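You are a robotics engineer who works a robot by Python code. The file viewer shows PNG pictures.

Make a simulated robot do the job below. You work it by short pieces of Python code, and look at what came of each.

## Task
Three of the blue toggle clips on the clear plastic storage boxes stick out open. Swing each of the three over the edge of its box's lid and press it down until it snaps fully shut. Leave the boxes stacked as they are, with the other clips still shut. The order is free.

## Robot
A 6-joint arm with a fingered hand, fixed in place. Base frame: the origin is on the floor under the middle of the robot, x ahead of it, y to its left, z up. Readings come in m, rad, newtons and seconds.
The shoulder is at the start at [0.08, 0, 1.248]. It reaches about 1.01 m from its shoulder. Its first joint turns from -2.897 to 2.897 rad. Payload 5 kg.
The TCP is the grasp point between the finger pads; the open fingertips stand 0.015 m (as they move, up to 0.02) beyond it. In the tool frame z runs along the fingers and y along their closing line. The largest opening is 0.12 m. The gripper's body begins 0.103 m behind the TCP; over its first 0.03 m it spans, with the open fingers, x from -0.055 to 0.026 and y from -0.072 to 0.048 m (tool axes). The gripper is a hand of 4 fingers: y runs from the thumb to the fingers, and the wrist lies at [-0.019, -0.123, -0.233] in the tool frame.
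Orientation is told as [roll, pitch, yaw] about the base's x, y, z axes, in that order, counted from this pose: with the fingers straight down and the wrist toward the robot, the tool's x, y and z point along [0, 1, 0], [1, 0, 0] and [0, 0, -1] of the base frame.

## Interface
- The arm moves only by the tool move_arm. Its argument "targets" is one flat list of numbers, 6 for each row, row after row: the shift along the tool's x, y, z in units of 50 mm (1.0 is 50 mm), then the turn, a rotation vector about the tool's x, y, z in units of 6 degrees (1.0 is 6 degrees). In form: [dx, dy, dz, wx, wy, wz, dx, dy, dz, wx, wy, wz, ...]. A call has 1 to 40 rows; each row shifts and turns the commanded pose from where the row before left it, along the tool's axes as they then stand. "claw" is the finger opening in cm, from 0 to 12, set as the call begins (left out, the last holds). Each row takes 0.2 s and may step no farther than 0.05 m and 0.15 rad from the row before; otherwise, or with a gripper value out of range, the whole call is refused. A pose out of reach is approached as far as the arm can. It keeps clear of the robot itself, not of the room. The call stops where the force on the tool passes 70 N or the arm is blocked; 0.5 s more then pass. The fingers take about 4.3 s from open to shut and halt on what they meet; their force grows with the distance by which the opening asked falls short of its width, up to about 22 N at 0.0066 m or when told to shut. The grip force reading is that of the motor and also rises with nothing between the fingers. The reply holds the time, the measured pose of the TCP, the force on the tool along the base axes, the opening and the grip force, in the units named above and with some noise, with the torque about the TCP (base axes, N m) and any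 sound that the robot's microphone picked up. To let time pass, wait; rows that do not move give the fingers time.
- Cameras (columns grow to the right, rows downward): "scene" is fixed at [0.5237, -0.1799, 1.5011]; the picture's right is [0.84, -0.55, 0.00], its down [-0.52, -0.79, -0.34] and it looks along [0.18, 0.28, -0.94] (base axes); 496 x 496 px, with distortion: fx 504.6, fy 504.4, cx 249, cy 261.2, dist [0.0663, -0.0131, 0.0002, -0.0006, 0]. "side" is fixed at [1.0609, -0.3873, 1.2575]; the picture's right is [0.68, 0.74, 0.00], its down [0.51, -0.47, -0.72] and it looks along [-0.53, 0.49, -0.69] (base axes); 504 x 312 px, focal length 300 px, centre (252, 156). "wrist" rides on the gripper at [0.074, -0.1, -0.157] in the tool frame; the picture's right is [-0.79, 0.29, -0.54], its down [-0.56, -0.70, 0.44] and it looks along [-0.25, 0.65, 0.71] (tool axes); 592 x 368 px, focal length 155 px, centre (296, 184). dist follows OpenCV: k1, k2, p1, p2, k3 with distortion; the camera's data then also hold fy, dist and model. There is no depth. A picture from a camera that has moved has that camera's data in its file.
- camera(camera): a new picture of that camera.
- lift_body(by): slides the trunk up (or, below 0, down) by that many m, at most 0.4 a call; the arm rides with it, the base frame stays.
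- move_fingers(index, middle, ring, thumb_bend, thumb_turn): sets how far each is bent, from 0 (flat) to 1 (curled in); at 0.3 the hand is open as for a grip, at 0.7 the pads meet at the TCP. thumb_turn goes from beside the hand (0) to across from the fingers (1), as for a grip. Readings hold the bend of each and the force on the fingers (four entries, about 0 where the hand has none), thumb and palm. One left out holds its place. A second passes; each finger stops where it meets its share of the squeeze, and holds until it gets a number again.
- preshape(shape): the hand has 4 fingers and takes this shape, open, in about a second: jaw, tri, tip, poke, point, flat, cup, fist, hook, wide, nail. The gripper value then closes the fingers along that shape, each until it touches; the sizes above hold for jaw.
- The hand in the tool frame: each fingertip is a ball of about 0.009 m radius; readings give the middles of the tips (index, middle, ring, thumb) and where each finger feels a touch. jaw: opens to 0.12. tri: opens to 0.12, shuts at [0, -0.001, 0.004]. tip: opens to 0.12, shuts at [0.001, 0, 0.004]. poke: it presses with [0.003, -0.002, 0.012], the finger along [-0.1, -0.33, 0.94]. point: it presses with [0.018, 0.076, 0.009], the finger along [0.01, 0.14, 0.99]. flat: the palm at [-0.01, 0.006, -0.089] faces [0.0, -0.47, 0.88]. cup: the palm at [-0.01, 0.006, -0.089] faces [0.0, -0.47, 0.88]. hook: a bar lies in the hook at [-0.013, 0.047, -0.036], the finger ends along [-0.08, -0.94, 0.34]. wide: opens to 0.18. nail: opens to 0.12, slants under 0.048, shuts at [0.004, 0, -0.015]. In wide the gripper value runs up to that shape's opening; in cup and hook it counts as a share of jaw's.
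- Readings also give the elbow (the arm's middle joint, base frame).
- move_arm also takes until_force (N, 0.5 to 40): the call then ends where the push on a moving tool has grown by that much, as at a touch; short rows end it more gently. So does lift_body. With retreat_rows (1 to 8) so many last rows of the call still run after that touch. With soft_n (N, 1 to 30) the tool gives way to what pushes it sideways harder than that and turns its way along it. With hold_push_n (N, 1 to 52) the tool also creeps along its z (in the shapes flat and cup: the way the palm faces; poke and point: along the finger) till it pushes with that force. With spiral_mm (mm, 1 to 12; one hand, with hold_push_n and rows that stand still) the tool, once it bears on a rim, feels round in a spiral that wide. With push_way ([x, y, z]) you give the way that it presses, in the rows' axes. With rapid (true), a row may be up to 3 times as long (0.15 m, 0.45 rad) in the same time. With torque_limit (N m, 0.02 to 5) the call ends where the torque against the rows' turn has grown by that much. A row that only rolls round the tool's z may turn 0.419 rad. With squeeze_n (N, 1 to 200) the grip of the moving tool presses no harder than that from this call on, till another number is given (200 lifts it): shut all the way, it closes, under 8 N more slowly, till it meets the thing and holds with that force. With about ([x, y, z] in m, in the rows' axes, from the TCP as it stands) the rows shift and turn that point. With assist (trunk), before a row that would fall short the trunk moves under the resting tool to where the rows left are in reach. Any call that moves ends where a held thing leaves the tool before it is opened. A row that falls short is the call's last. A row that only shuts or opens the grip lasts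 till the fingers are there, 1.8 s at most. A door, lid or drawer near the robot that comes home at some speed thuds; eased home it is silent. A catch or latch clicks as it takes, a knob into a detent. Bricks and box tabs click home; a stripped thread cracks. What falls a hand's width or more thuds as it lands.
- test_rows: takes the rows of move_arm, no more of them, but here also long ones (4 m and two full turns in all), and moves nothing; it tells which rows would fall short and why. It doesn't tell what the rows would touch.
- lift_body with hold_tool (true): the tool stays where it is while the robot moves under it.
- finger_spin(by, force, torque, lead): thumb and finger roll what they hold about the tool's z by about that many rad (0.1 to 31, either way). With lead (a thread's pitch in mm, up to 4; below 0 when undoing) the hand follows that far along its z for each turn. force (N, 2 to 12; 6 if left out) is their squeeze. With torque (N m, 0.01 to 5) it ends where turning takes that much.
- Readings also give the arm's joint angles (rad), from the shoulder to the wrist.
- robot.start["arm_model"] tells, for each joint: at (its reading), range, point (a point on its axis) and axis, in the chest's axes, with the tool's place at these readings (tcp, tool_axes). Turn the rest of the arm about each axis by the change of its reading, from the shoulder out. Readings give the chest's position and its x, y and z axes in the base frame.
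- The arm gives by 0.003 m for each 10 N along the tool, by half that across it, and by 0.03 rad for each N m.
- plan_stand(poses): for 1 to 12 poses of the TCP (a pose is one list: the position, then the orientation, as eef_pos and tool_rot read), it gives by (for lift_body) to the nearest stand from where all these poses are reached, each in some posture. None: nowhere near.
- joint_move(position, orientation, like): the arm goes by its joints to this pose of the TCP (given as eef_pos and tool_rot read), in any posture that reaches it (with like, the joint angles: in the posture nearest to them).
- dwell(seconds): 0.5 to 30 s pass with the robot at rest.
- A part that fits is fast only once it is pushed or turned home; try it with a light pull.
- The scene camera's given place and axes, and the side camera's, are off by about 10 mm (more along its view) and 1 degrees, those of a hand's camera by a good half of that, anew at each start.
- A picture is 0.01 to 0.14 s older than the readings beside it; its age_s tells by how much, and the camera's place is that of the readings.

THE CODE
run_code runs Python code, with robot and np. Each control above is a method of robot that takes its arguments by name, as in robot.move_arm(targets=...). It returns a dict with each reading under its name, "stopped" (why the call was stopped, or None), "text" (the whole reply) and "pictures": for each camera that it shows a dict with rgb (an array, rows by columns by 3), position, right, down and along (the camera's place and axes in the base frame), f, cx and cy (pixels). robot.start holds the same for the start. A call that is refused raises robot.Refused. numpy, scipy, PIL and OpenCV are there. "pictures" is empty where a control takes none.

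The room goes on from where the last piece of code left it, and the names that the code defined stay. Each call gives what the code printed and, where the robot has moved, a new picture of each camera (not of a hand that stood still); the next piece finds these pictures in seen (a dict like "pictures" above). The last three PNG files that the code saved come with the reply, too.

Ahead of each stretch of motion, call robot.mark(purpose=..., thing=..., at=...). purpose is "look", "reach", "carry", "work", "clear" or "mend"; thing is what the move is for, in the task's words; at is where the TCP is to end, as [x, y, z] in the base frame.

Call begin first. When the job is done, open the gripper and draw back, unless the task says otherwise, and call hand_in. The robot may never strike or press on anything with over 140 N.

Request:
begin()

```text
The code runs in /workdir/runs/start0.
time: 0.0
eef_pos: [0.4637, -0.2464, 0.8859]
tool_rot: [0.0, 0.0, 0.0]
wrist_force: [-0.4, -1.2, -0.8]
torque: [-0.04, 0.0, -0.01]
grip_width: 0.1194
gripper_force: 0.1
shape: jaw
bend: [0.3, 0.3, 0.3, 0.3, 0.97]
finger forces: [0.0, 0.0, 0.0, 0.0, 0.1, 0.0]
fingertips: [[0.0078, 0.0675, 0.0039], [-0.0133, 0.0692, 0.0053], [-0.0357, 0.0691, -0.0005], [-0.0002, -0.0693, 0.0023]]
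joint angles: [0.794, 0.262, 0.0, 2.26, 0.489, -1.988, -0.469]
elbow: [0.1806, -0.1032, 0.8622]
trunk travel left (down, up): [-0.527, 0.313]
chest position: [0.0003, -0.0009, 1.2477]
chest axes: [[1.0, -0.0002, 0.0], [0.0002, 1.0, 0.0001], [0.0, -0.0001, 1.0]]
at 0 s; pictures: scene, wrist, side
```

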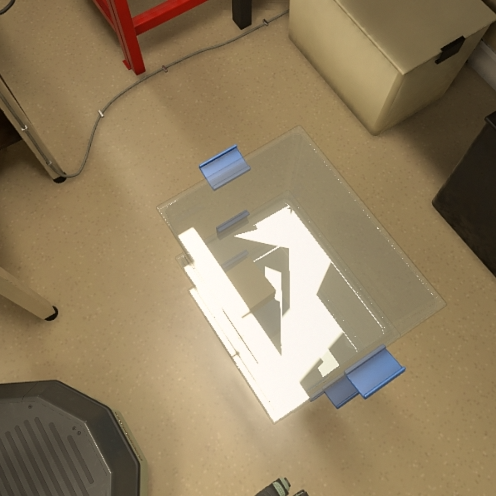

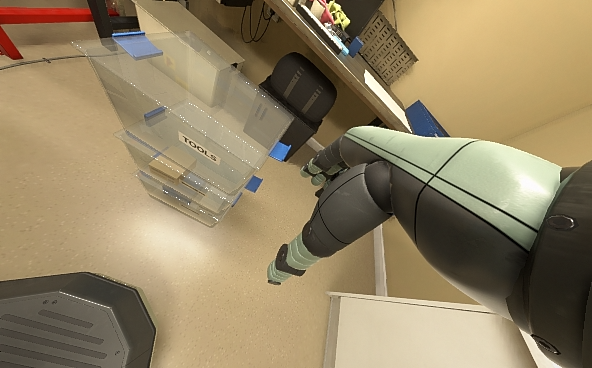

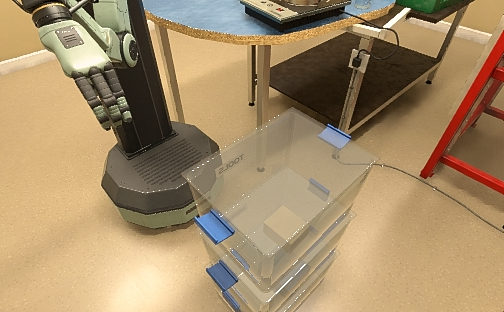

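```python
from PIL import Image
import cv2, os
print(robot.start.keys())
print(robot.start['arm_model'])
P=robot.start['pictures']
for k,v in P.items():
    print(k,{a:b for a,b in v.items() if a!='rgb'})
def crop(p,box,s,name):
    im=Image.fromarray(p['rgb'] if isinstance(p,dict) else p).crop(box)
    im=im.resize((im.width*s,im.height*s),Image.BICUBIC); im.save(name)
crop(P['scene'],(140,110,460,440),3,'a.png')
crop(P['side'],(165,90,400,312),5,'b.png')
crop(P['wrist'],(60,10,320,240),4,'c.png')
```

```text
dict_keys(['stopped', 'text', 'time', 'eef_pos', 'tool_rot', 'wrist_force', 'torque', 'grip_width', 'gripper_force', 'shape', 'bend', 'finger forces', 'fingertips', 'joint angles', 'elbow', 'trunk travel left (down, up)', 'chest position', 'chest axes', 'pictures', 'arm_model'])
{'at': [0.7943, 0.26162, 0.0, 2.26038, 0.48887, -1.9881, -0.46984], 'range': [[-2.86234, 2.86234], [-1.15192, 2.16421], [0.0, 0.0], [0.03491, 2.56563], [-2.86234, 2.86234], [-2.00713, 2.00713], [-3.00197, 3.00197]], 'point': [[0.0799, 0.0001, 0.1051], [0.0799, 0.0001, 0.0001], [0.1021, -0.0224, -0.1179], [0.18, -0.1017, -0.3832], [0.2463, -0.1693, -0.3171], [0.3403, -0.265, -0.1289], [0.3825, -0.265, -0.1848]], 'axis': [[0.0, -0.0001, -1.0], [-0.7134, -0.7007, 0.0], [0.0, 0.0, 0.0], [-0.7134, -0.7007, 0.0], [0.4068, -0.4142, 0.8142], [-0.362, -0.8914, -0.2726], [0.6019, -0.0002, -0.7986]], 'slides': [False, False, False, False, False, False, False], 'tcp': [0.4633, -0.2456, -0.3619], 'tool_axes': [[0.0004, 1.0, 0.0], [1.0, -0.0004, 0.0001], [0.0001, 0.0, -1.0]]}
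scene {'position': array([ 0.5237, -0.1799,  1.5011]), 'right': array([ 0.8361, -0.5486,  0.    ]), 'down': array([-0.5169, -0.7878, -0.335 ]), 'along': array([ 0.1838,  0.2801, -0.9422]), 'f': 504.6, 'cx': 249.0, 'cy': 261.2, 'fy': 504.4, 'dist': array([ 0.0663, -0.0131,  0.0002, -0.0006,  0.    ]), 'model': 'radial', 'age_s': 0.07}
wrist {'position': array([ 0.365 , -0.171 ,  1.0438]), 'right': array([ 0.2867, -0.7902,  0.5417]), 'down': array([-0.7014, -0.5583, -0.4431]), 'along': array([ 0.6526, -0.2529, -0.7143]), 'f': 155.1, 'cx': 296.0, 'cy': 184.0, 'age_s': 0.038}
side {'position': array([ 1.0609, -0.3873,  1.2575]), 'right': array([0.6777, 0.7353, 0.    ]), 'down': array([ 0.5108, -0.4708, -0.7193]), 'along': array([-0.529 ,  0.4875, -0.6947]), 'f': 300.0, 'cx': 252.0, 'cy': 156.0, 'age_s': 0.052}
at 0 s; pictures: a.png, b.png, c.png
```

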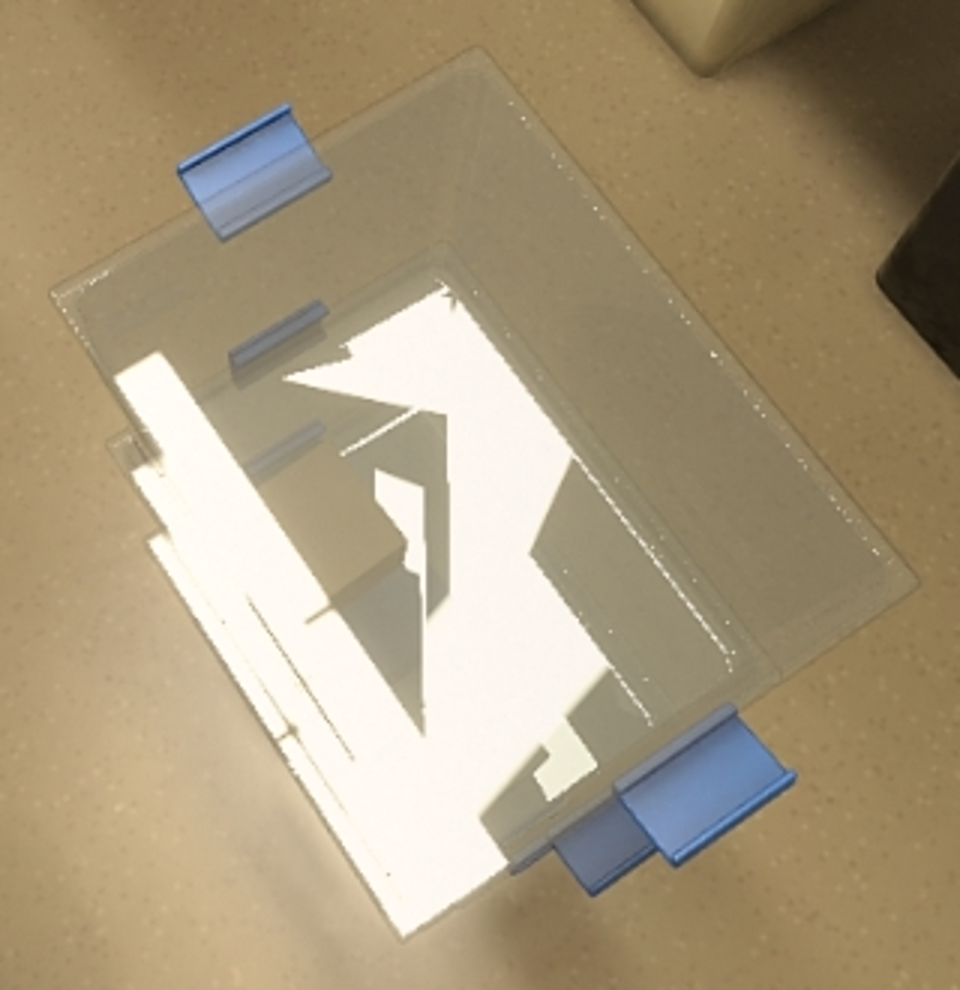

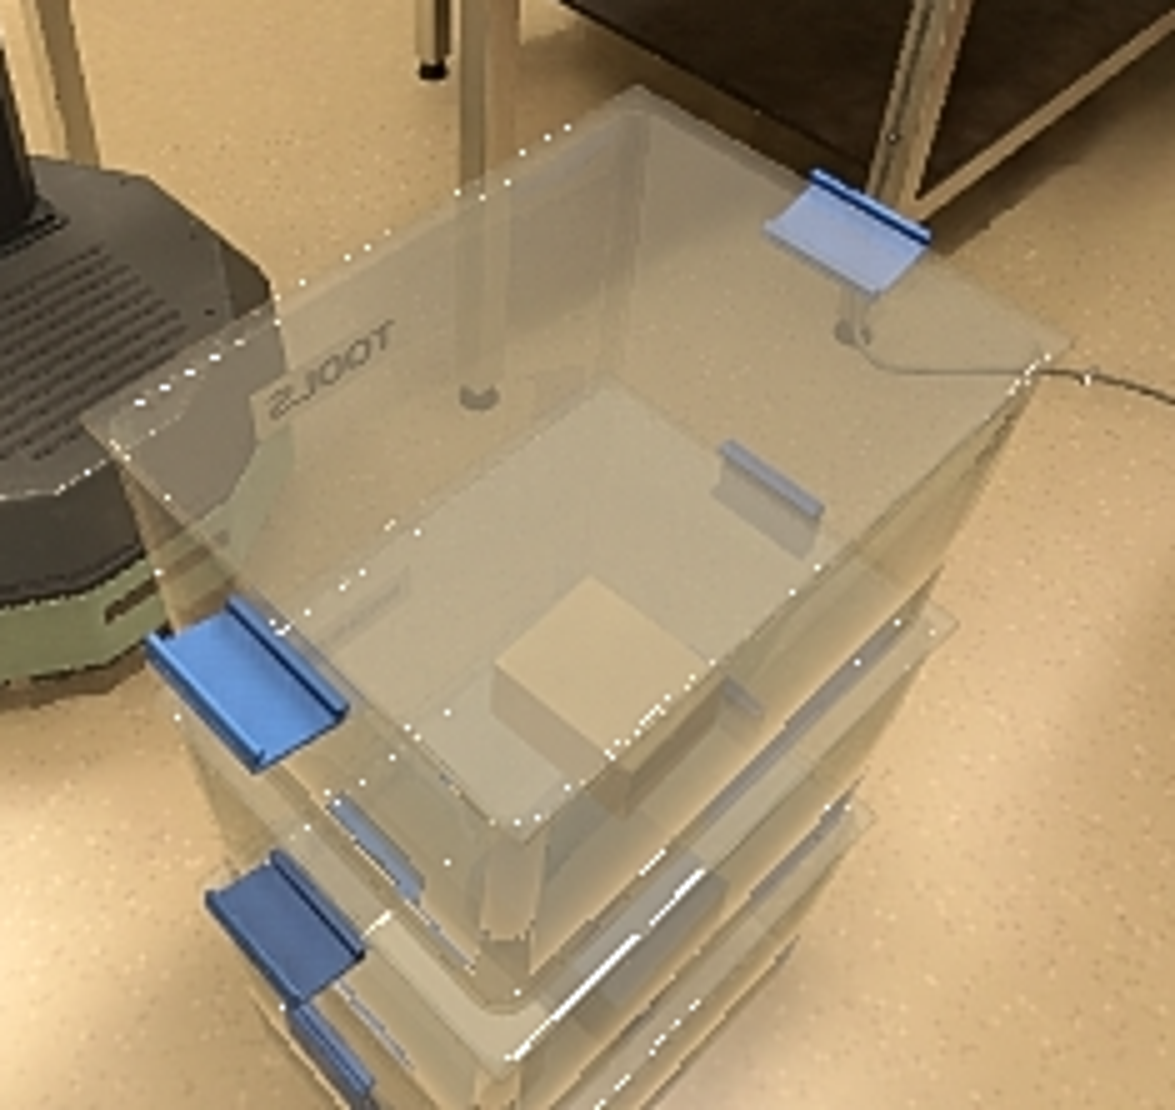

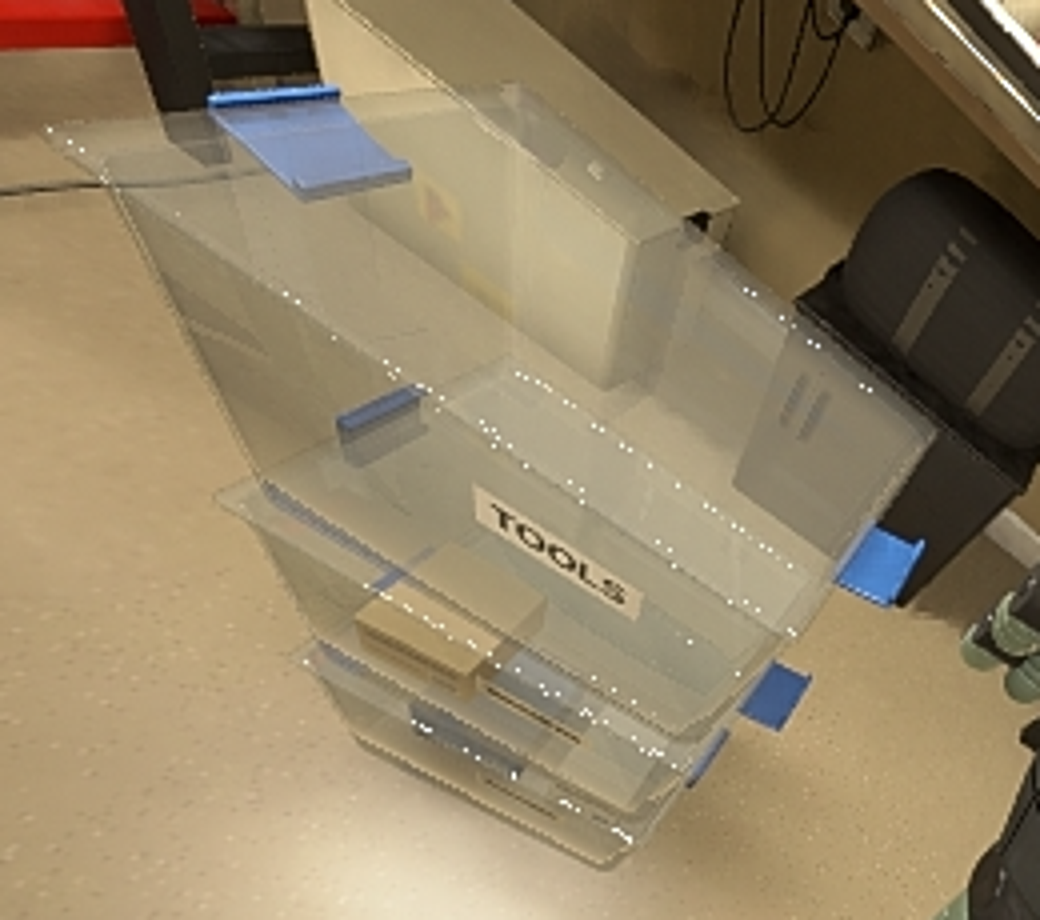

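```python
def avgcam(name,n=6):
    ps=[robot.camera(camera=name)['pictures'][name] for i in range(n)]
    p=dict(ps[-1]); p['rgb']=np.clip(np.mean([q['rgb'].astype(float) for q in ps],0)+.5,0,255).astype(np.uint8)
    for k in ['position','right','down','along']:
        p[k]=np.mean([q[k] for q in ps],0)
    return p
S0=avgcam('scene'); D0=avgcam('side'); W0=avgcam('wrist')
from PIL import ImageDraw
def zoom(p,box,s,grid=10,pts=None,lines=None):
    im=Image.fromarray(p['rgb']).crop(box)
    im=im.resize((im.width*s,im.height*s),Image.BICUBIC)
    d=ImageDraw.Draw(im)
    if grid:
        for u in range((box[0]//grid+1)*grid,box[2],grid):
            X=(u-box[0]+.5)*s; d.line([(X,0),(X,8)],fill=(255,0,0)); d.text((X+2,8),str(u),fill=(255,0,0))
        for v in range((box[1]//grid+1)*grid,box[3],grid):
            Y=(v-box[1]+.5)*s; d.line([(0,Y),(8,Y)],fill=(255,0,0)); d.text((9,Y-5),str(v),fill=(255,0,0))
    f=lambda q:((q[0]-box[0]+.5)*s,(q[1]-box[1]+.5)*s)
    for q in (pts if pts is not None else []):
        X,Y=f(q); d.ellipse([X-2,Y-2,X+2,Y+2],outline=(255,0,0))
    for l in (lines or []):
        d.line([f(q) for q in l],fill=(255,0,0))
    return im
def side_by(ims,name):
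    W=sum(i.width for i in ims); H=max(i.height for i in ims)
    o=Image.new('RGB',(W,H)); x=0
    for i in ims: o.paste(i,(x,0)); x+=i.width
    o.save(name)
side_by([zoom(S0,(190,135,260,205),10),zoom(S0,(300,335,415,415),10)],'a.png')
side_by([zoom(D0,(185,200,255,312),10),zoom(D0,(300,115,360,205),10)],'b.png')
side_by([zoom(W0,(105,22,175,130),10),zoom(W0,(225,130,300,215),10)],'c.png')
```

```text
at 0 s; pictures: a.png, b.png, c.png
```

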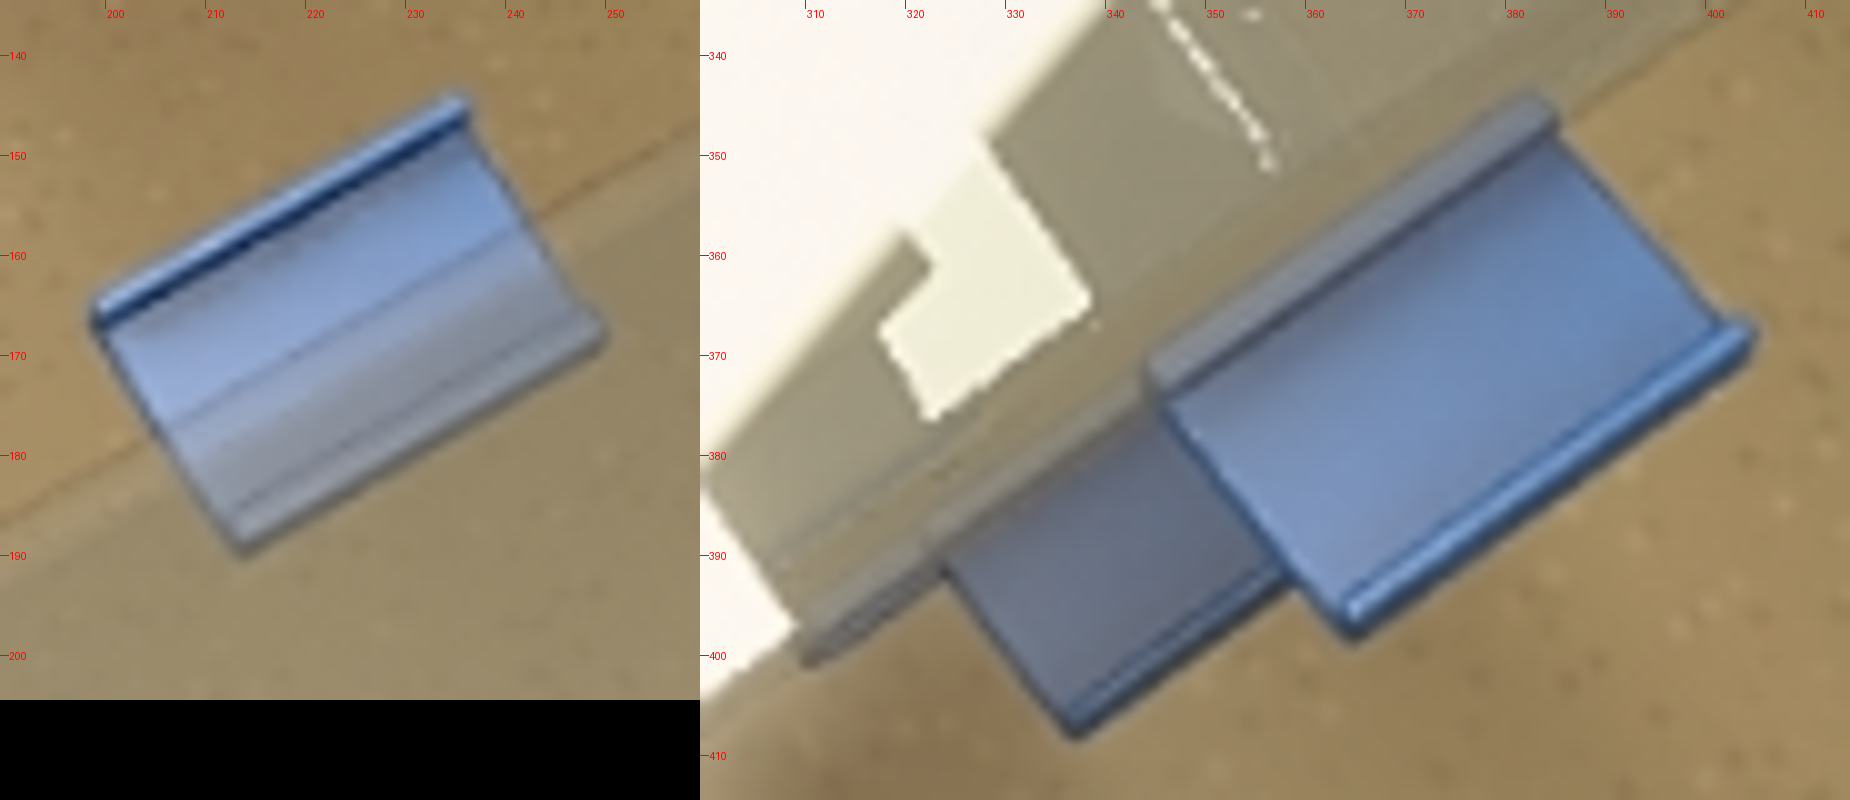

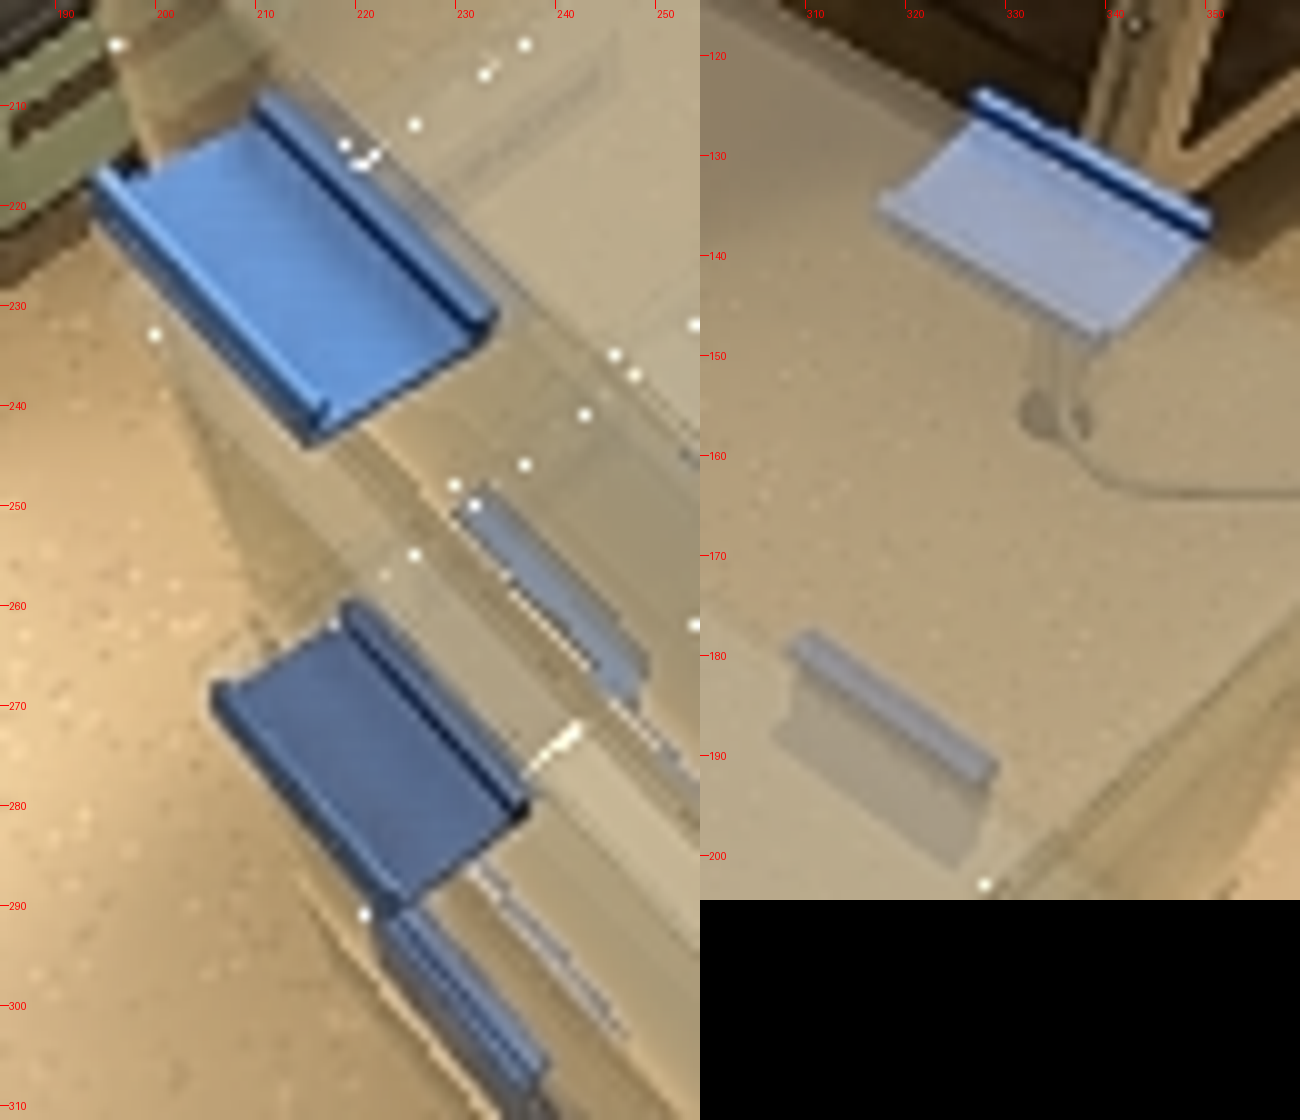

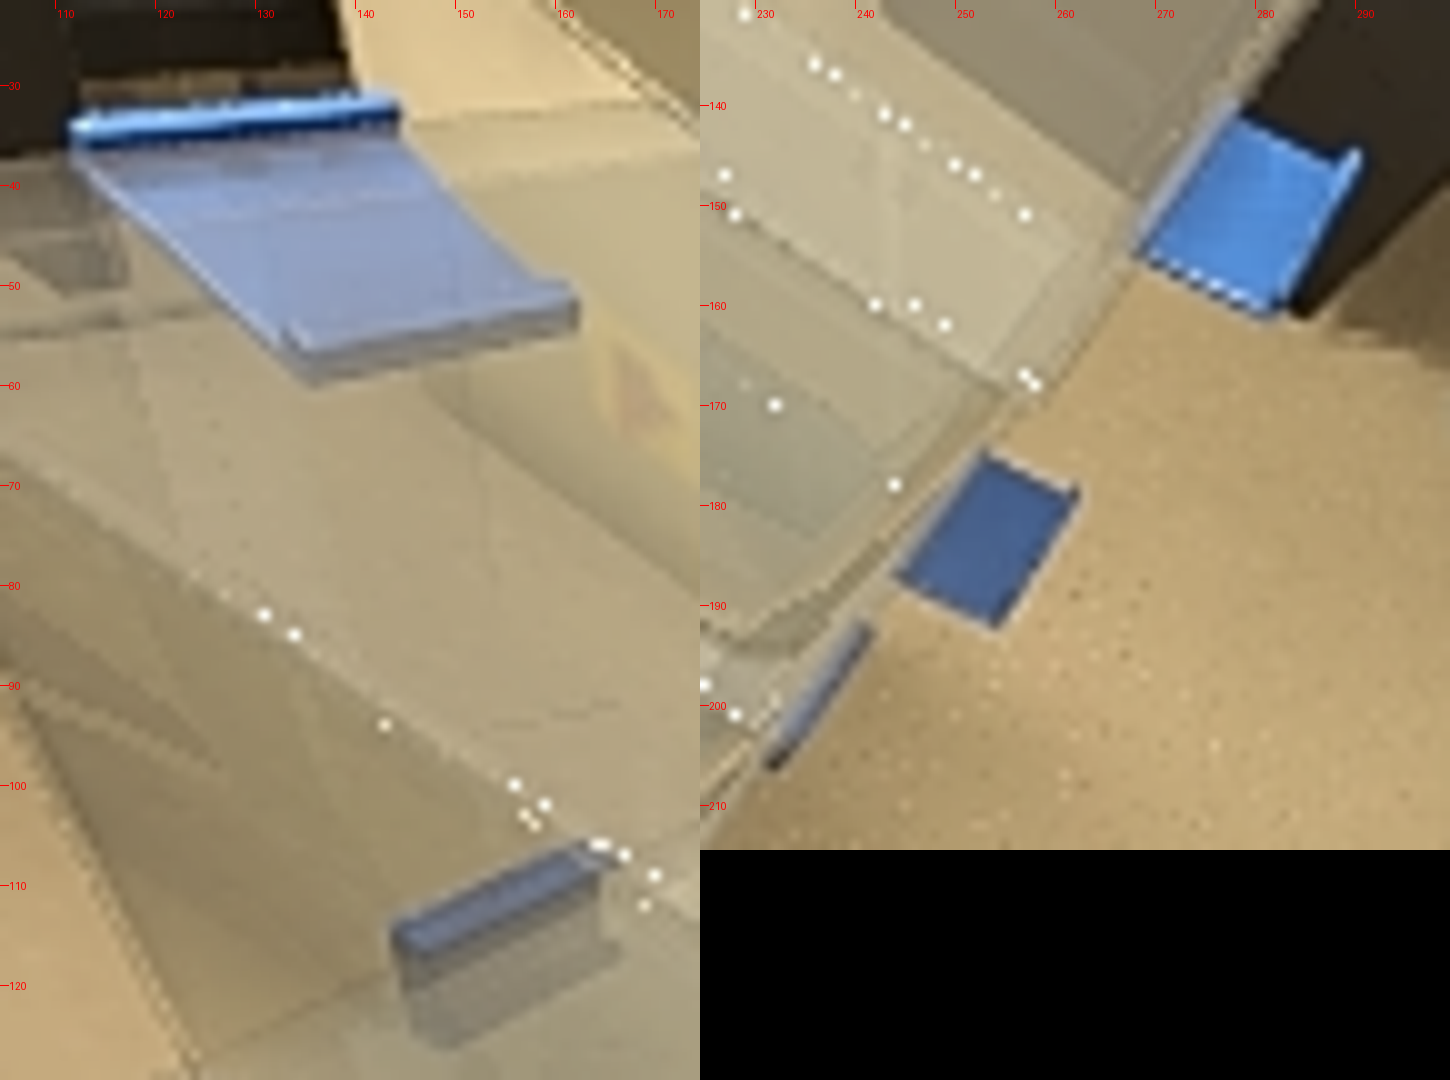

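```python
from scipy.optimize import least_squares
from scipy.spatial.transform import Rotation as Rot
def proj(p,X,d=None):
    X=np.atleast_2d(X).astype(float)
    R=np.array([p['right'],p['down'],p['along']]); C=np.array(p['position'])
    if d is None: d=p.get('d')
    if d is not None:
        C=C+d[:3]@R; R=Rot.from_rotvec(d[3:]).as_matrix()@R
    c=(X-C)@R.T; x=c[:,0]/c[:,2]; y=c[:,1]/c[:,2]
    if 'dist' in p:
        k1,k2,p1,p2,k3=p['dist']; r2=x*x+y*y; g=1+k1*r2+k2*r2**2+k3*r2**3
        x,y=x*g+2*p1*x*y+p2*(r2+2*x*x), y*g+p1*(r2+2*y*y)+2*p2*x*y
    return np.c_[p['f']*x+p['cx']-.5,p.get('fy',p['f'])*y+p['cy']-.5]
def tri(obs):
    r=least_squares(lambda X:np.concatenate([proj(p,X)[0]-uv for p,uv in obs]),[.6,0,.6])
    return r.x,r.fun
pts={
'NL':[(156.2,206.2),(291.9,106.5),(69.5,40.8)],
'FL':[(297.8,123.8),(379.5,158.1),(188.3,30)],
'FR':[(446.2,303.8),(269.5,258.1),(294,117)],
'NR':[(273.8,423.5),(180.5,173.5),(258.3,169.5)],
'A_lipF':[(403.8,366.5),(217,239.8),(290.3,144.3)],
'A_lipN':[(364.3,395.5),(194.7,216.3),(283,159)],
'A_hF':[(383.5,344),(233.7,230.3),(277.5,139.5)],
'A_hN':[(344.5,371),(211,208.5),(267.5,153.5)],
'B_lipF':[(235.6,143.8),(350.6,135.8),(143.8,31)],
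'B_lipN':[(198.7,165),(327.4,123.2),(111.5,33.8)],
'B_hF':[(249.8,167),(340,148),(161.5,50.5)],
'B_hN':[(213,188.3),(317.2,134.3),(134,55.5)],
'C_lipF':[None,(224,289),(262.2,178)],
'C_lipN':[(336.7,406.5),(206,267.5),(254.5,191)],
'C_hF':[None,(237.2,279),(253,174)],
'C_hN':[(322,387.5),(219.3,259.3),(243.5,186)],
'M_L_F':[(247.5,210.5),(328.8,191.3),(165,106.5)],
'M_L_N':[(217,229.5),(309.3,178.3),(144.5,115.5)],
}
cams=[S0,D0,W0]
X0={}
for k,v in pts.items():
    X,r=tri([(c,np.array(u)) for c,u in zip(cams,v) if u is not None]); X0[k]=X
    print(k,X.round(4),r.round(1))
side_by([zoom(S0,(int(u)-15,int(v)-15,int(u)+15,int(v)+15),14,5,[(u,v)]) for u,v in [pts[k][0] for k in ['NL','FL','FR','NR']]],'a.png')
side_by([zoom(D0,(int(u)-15,int(v)-15,int(u)+15,int(v)+15),14,5,[(u,v)]) for u,v in [pts[k][1] for k in ['NL','FL','FR','NR']]],'b.png')
side_by([zoom(W0,(int(u)-15,int(v)-15,int(u)+15,int(v)+15),14,5,[(u,v)]) for u,v in [pts[k][2] for k in ['NL','FL','FR','NR']]],'c.png')
```

```text
NL [0.5974 0.2042 0.751 ] [ 1.1 -0.1  0.5 -2.1 -0.6  1.1]
FL [0.8846 0.2112 0.7425] [ 0.3 -0.   1.5 -3.2  0.   2.9]
FR [ 0.8884 -0.1803  0.7419] [ 1.   0.   1.2 -1.6 -0.2  3.3]
NR [ 0.5783 -0.1799  0.7417] [ 6.6 -4.5 -2.3 -6.7 -4.2  9.3]
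A_lipF [ 0.7816 -0.2204  0.7185] [ 1.1 -0.   1.4 -1.6 -0.1  3.1]
A_lipN [ 0.705  -0.2215  0.7193] [ 1.1 -0.1  1.2 -1.4 -0.3  2.4]
A_hF [ 0.7811 -0.1768  0.705 ] [ 0.8  0.1  1.3 -1.3  0.1  2.3]
A_hN [ 0.7042 -0.1769  0.7044] [ 0.5  0.4  1.9 -1.2  0.7  1.9]
B_lipF [0.7783 0.2472 0.7244] [ 0.8 -0.2  0.4 -1.9 -0.6  1.5]
B_lipN [0.7008 0.2461 0.7248] [ 0.7 -0.   0.6 -1.9 -0.4  1.1]
B_hF [0.7789 0.2033 0.7079] [ 0.5 -0.6  0.6 -2.3 -0.1  2.1]
B_hN [0.7013 0.202  0.7098] [ 0.6 -0.4  0.6 -2.3 -0.2  1.7]
C_lipF [ 0.7846 -0.2238  0.4838] [ 1.1 -0.5  1.4  1.7]
C_lipN [ 0.7036 -0.2215  0.4785] [ 1.2 -0.2  1.  -1.1 -0.2  2.5]
C_hF [ 0.7836 -0.1797  0.4726] [ 0.9 -0.5  1.1  1.4]
C_hN [ 0.7033 -0.1767  0.4654] [ 1.  -0.4  1.  -1.2  0.3  2.9]
M_L_F [0.7794 0.2089 0.5151] [ 1.3 -0.1  0.5 -1.4 -0.9  1.6]
M_L_N [0.7012 0.2079 0.5155] [ 1.1 -0.4  0.6 -1.8 -0.5  2. ]
at 0 s; pictures: a.png, b.png, c.png
```

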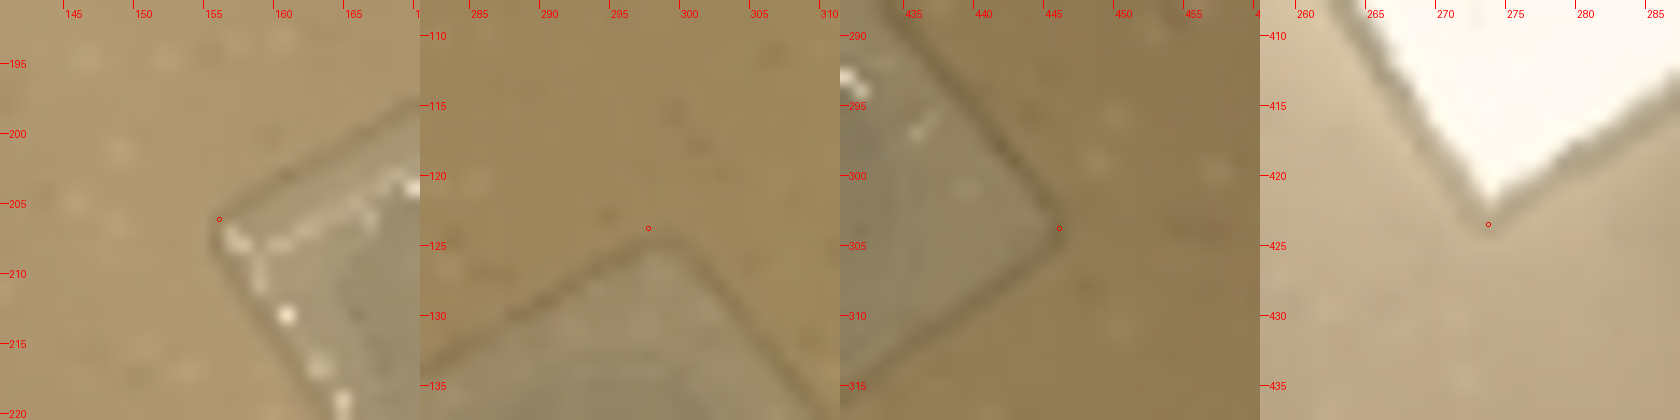

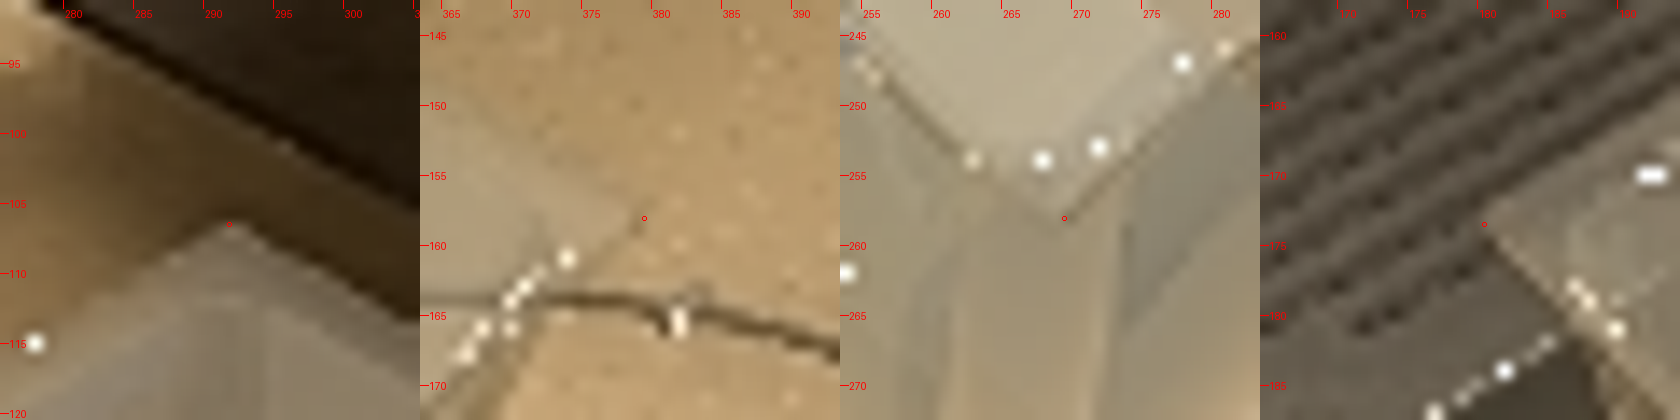

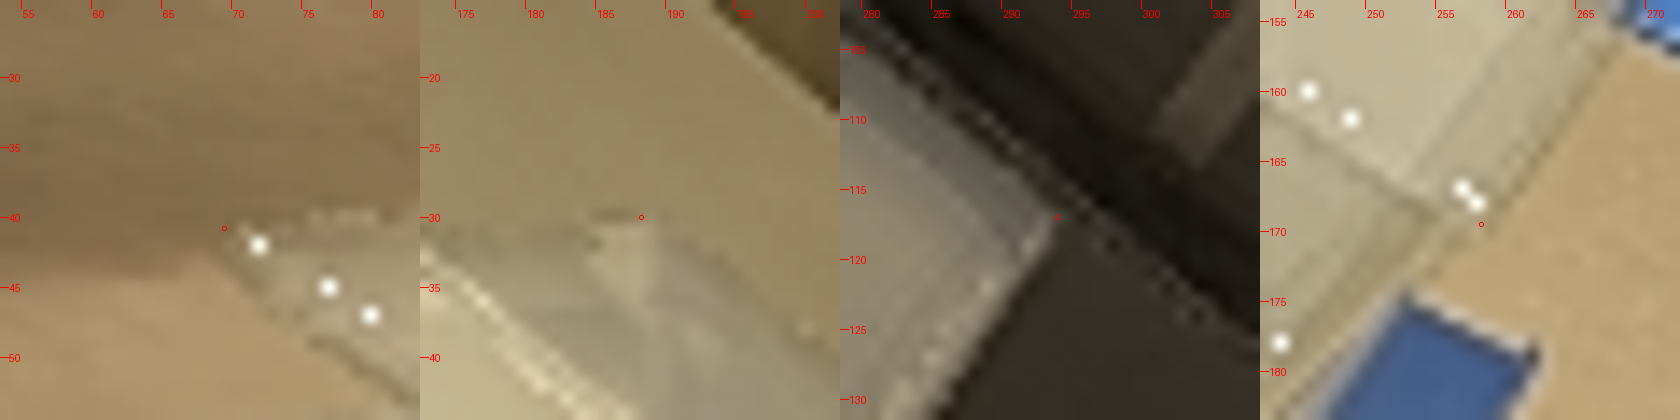

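```python
X,r=tri([(S0,np.array(pts['NR'][0])),(D0,np.array(pts['NR'][1]))]); print(X,r,proj(W0,X))
zoom(W0,(150,90,300,235),8,10).save('a.png')
zoom(D0,(20,0,160,140),8,10).save('b.png')
side_by([zoom(S0,(245,465,320,496),10,10),zoom(W0,(255,140,360,295),7,10)],'c.png')
```

```text
[ 0.56931934 -0.17853882  0.70829727] [-0.19255326 -0.8859471  -1.4998364   0.42636233] [[247.0098943 187.4553709]]
at 0 s; pictures: a.png, b.png, c.png
```

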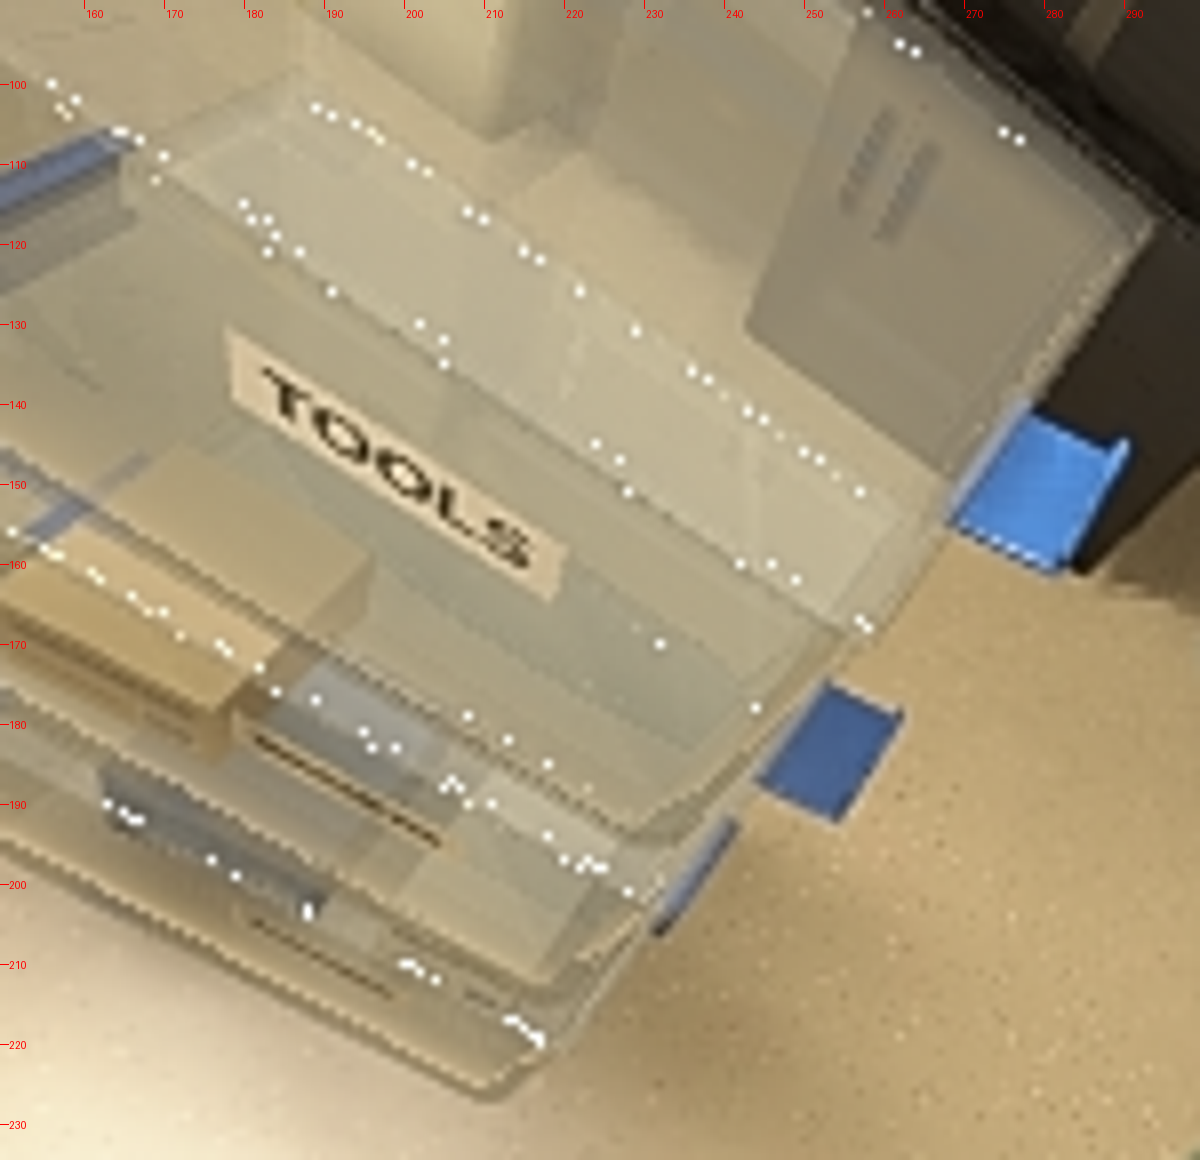

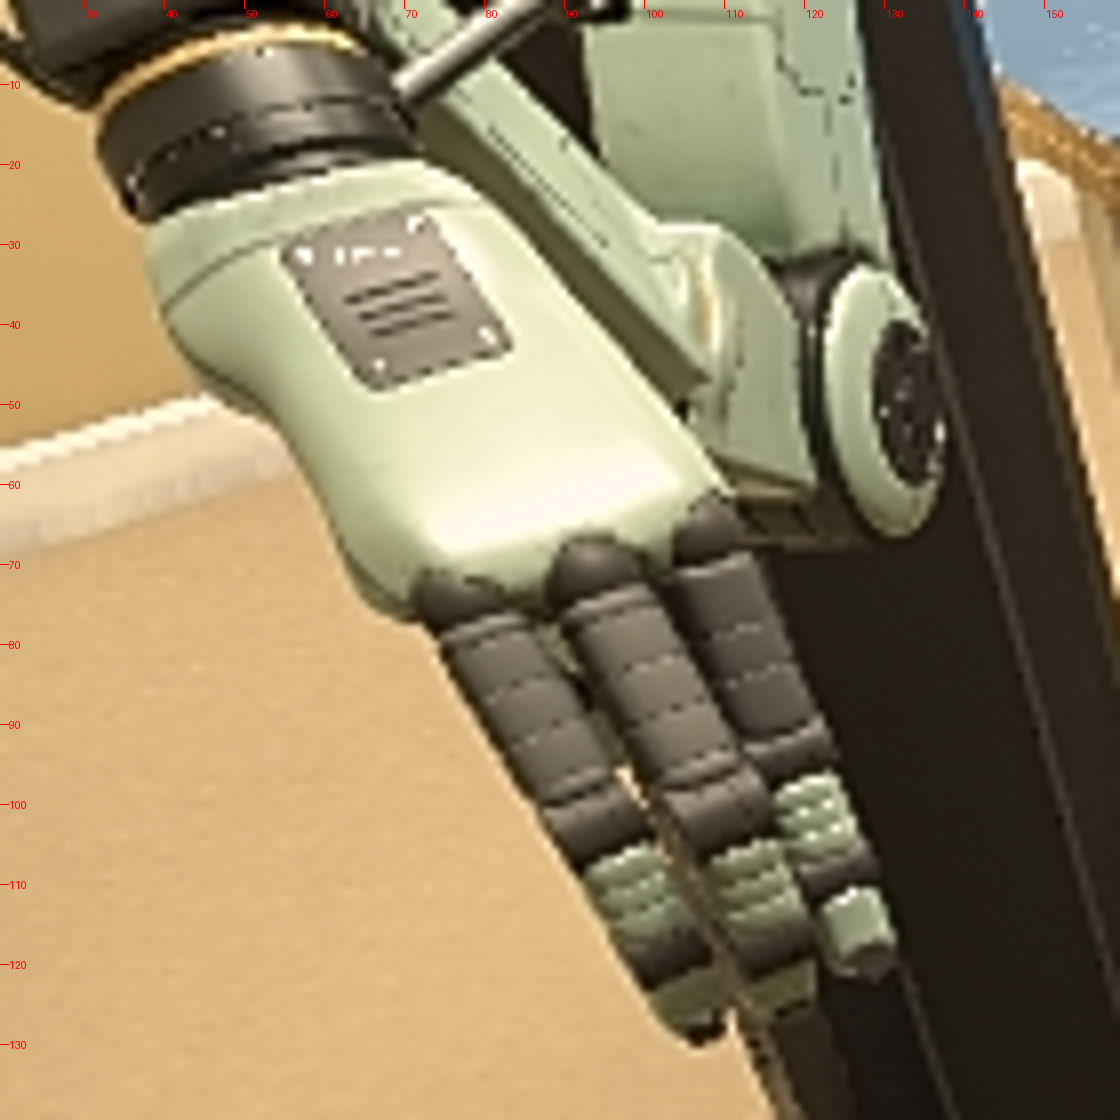

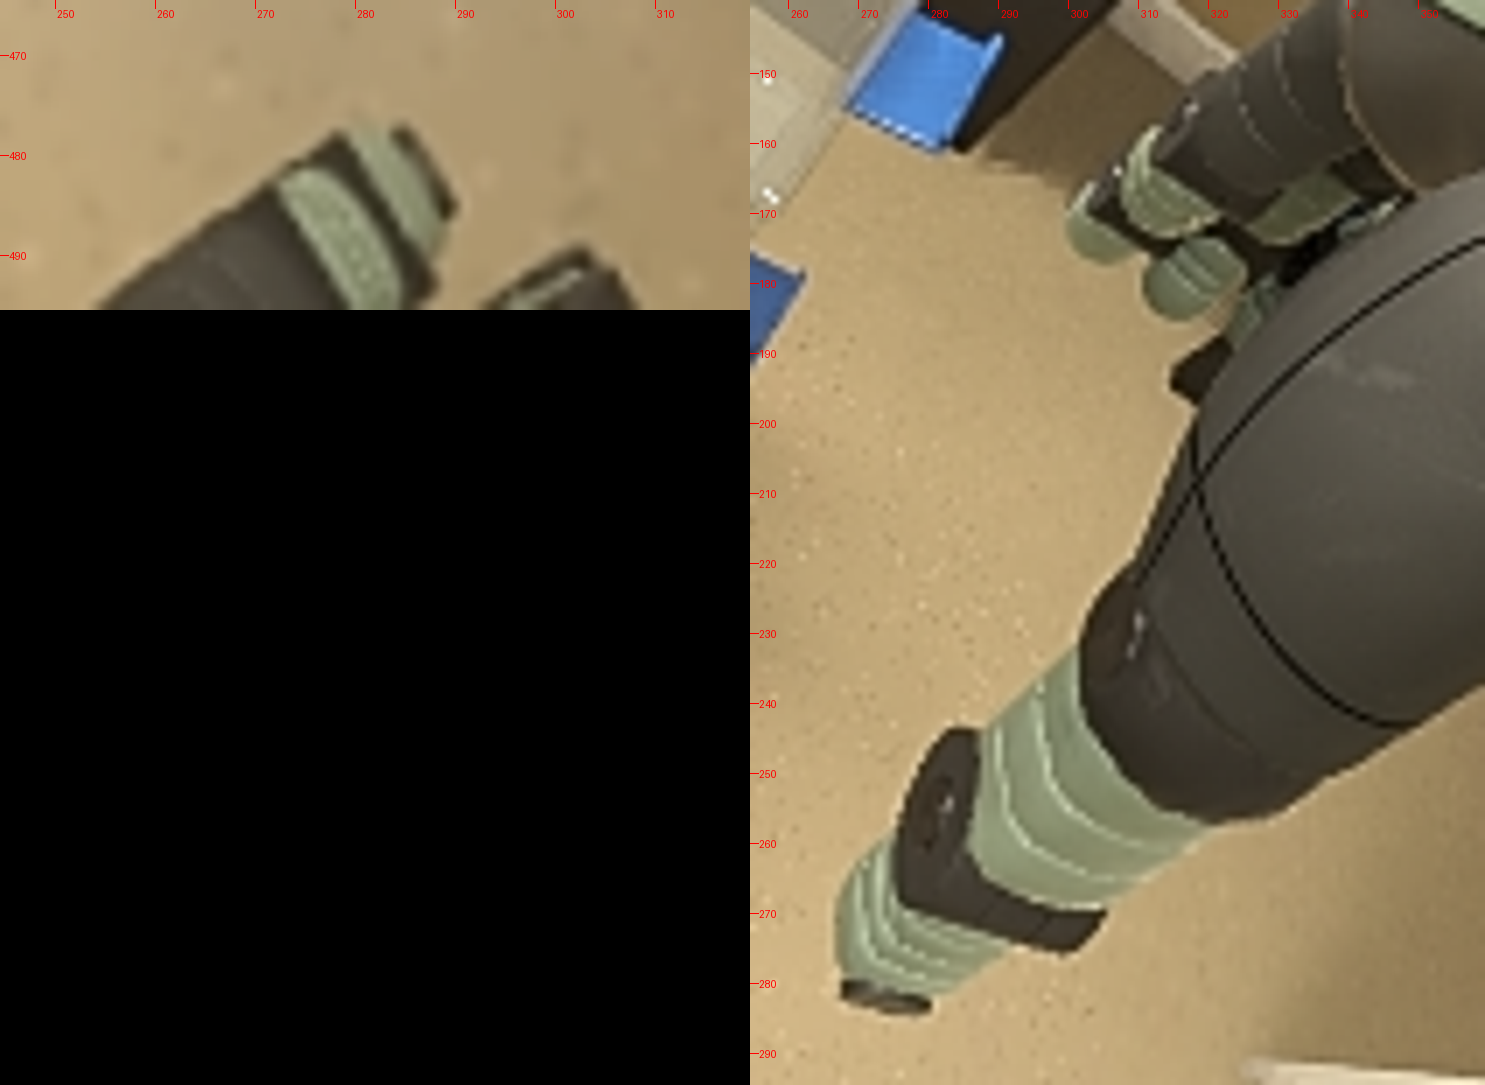

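```python
R0=np.array([[0,1,0],[1,0,0],[0,0,-1.]]).T
def Rof(rpy): return Rot.from_euler('xyz',rpy).as_matrix()@R0
def rpyof(R): return Rot.from_matrix(R@R0.T).as_euler('xyz')
st=robot.start
tips=np.array(st['eef_pos'])+np.array(st['fingertips'])@Rof(st['tool_rot']).T
print(tips); 
for c in cams: print(proj(c,tips).round(1))
pts['NR'][0]=None
names=['cx','cy','yaw','zt','hw','hl','cw','Ay','Az','By','Bz','hy','hz','mx','my','myaw','H','Cy','Cz','Sy','Sz']
p0=np.array([.74,.013,0.01,.744,.144,.195,.039,.233,-.025,.233,-.02,.19,-.037,.74,.013,.01,.235,.235,-.025,.195,.005])
def model(q):
    g=dict(zip(names,q)); o={}
    T=lambda x,y,z:np.array([g['cx'],g['cy'],g['zt']])+Rot.from_euler('z',g['yaw']).apply([x,y,z])
    M=lambda x,y,z:np.array([g['mx'],g['my'],g['zt']-g['H']])+Rot.from_euler('z',g['myaw']).apply([x,y,z])
    o['NL']=T(-g['hw'],g['hl'],0);o['FL']=T(g['hw'],g['hl'],0);o['FR']=T(g['hw'],-g['hl'],0);o['NR']=T(-g['hw'],-g['hl'],0)
    for s,n in((1,'F'),(-1,'N')):
        x=s*g['cw']
        o['A_lip'+n]=T(x,-g['Ay'],g['Az']);o['A_h'+n]=T(x,-g['hy'],g['hz'])
        o['B_lip'+n]=T(x,g['By'],g['Bz']);o['B_h'+n]=T(x,g['hy'],g['hz'])
        o['C_lip'+n]=M(x,-g['Cy'],g['Cz']);o['C_h'+n]=M(x,-g['hy'],g['hz'])
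        o['M_L_'+n]=M(x,g['Sy'],g['Sz'])
    return o
def res(z):
    o=model(z[:len(names)]); ds=z[len(names):].reshape(3,6); r=[]
    for k,v in pts.items():
        for c,d,u in zip(cams,ds,v):
            if u is not None: r+=list((proj(c,o[k],d)[0]-u)/.6)
    for d,s in zip(ds,[1,1,.55]):
        r+=list(d[:3]/(np.array([.005,.005,.009])*s))+list(d[3:]/(.01*s))
    r+=list((proj(D0,tips[:3],ds[1])-np.array([(126.5,116.5),(116.5,122),(105,124.5)])).ravel()/1.5)
    r+=list((proj(W0,tips[[0,1,3]],ds[2])-np.array([(305.5,171.5),(316,179.5),(276,273)])).ravel()/2.)
    return np.array(r)
f=least_squares(res,np.r_[p0,np.zeros(18)],loss='soft_l1')
sd=np.sqrt(np.diag(np.linalg.inv(f.jac.T@f.jac)))
for n,a,b in zip(names,f.x,sd): print(n,round(a,4),round(b,4))
print(f.x[len(names):].reshape(3,6).round(4)); print(f.fun.round(1))
```

```text
[[ 0.5312 -0.2386  0.882 ]
 [ 0.5329 -0.2597  0.8806]
 [ 0.5328 -0.2821  0.8864]
 [ 0.3944 -0.2466  0.8836]]
[[283.  485.2]
 [295.2 502.1]
 [307.6 522.5]
 [179.9 573.1]]
[[129.4 121. ]
 [120.2 126.3]
 [108.5 128.8]
 [ 98.1  94.8]]
[[304.1 178.9]
 [314.1 186. ]
 [326.9 192.2]
 [276.6 277.5]]
cx 0.7499 0.0032
cy 0.0147 0.0031
yaw 0.0031 0.0051
zt 0.7325 0.0028
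hw 0.1455 0.0014
hl 0.197 0.0019
cw 0.0392 0.0004
Ay 0.2372 0.0023
Az -0.0246 0.0017
By 0.2376 0.0025
Bz -0.0242 0.0016
hy 0.1926 0.0019
hz -0.0397 0.0012
mx 0.7503 0.0036
my 0.015 0.0037
myaw 0.001 0.0056
H 0.2424 0.0041
Cy 0.2377 0.0025
Cz -0.0268 0.0032
Sy 0.1987 0.0027
Sz 0.0056 0.0037
[[ 0.0011  0.0015  0.0042 -0.003  -0.0064 -0.0007]
 [ 0.0031  0.0034 -0.0017  0.0068 -0.0065  0.0017]
 [-0.0001  0.0073  0.0063  0.0065  0.0033  0.0007]]
[-0.5 -0.   0.2  0.  -0.4  0.6  0.6  0.7  0.5 -2.6  1.4  0.1 -0.3  0.4
 -0.9 -0.3 -0.1  1.1  0.6 -1.7  0.6  0.2  1.4 -0.2  0.1  0.6 -0.1  0.5
 -0.1 -0.2 -0.3 -0.2 -1.2 -0.6  0.1 -0.3  0.6  1.1 -0.3 -0.6 -0.4  0.7
  0.9  0.4  0.8 -1.4  0.2  0.3 -0.3  0.7 -0.5 -0.2  0.   0.1  0.4  0.3
  0.2 -0.7 -0.5 -0.3 -0.3 -0.5  0.2  0.3 -0.3 -0.2  0.  -0.2  0.2  0.3
  0.  -0.2  0.2  0.3  0.1 -0.2 -0.3 -0.  -0.3  0.1  0.1  0.5 -0.4 -0.2
  0.1 -0.6 -0.3 -0.3  0.7  0.6  0.   0.6 -0.9  0.5 -1.  -0.3  0.2 -0.8
  0.1 -0.2  0.3 -0.1  0.2  0.3  0.5 -0.3 -0.6 -0.1  0.6  0.7 -0.2  0.7
 -0.6  0.2 -0.   2.7  1.3  1.2  0.6  0.1 -0.4  0.4  0.1  0.2 -0.1  0.2
 -0.3  0.7 -0.4  0.5  0.2 -0.3]
at 0 s; pictures: none, as the robot has not moved
```

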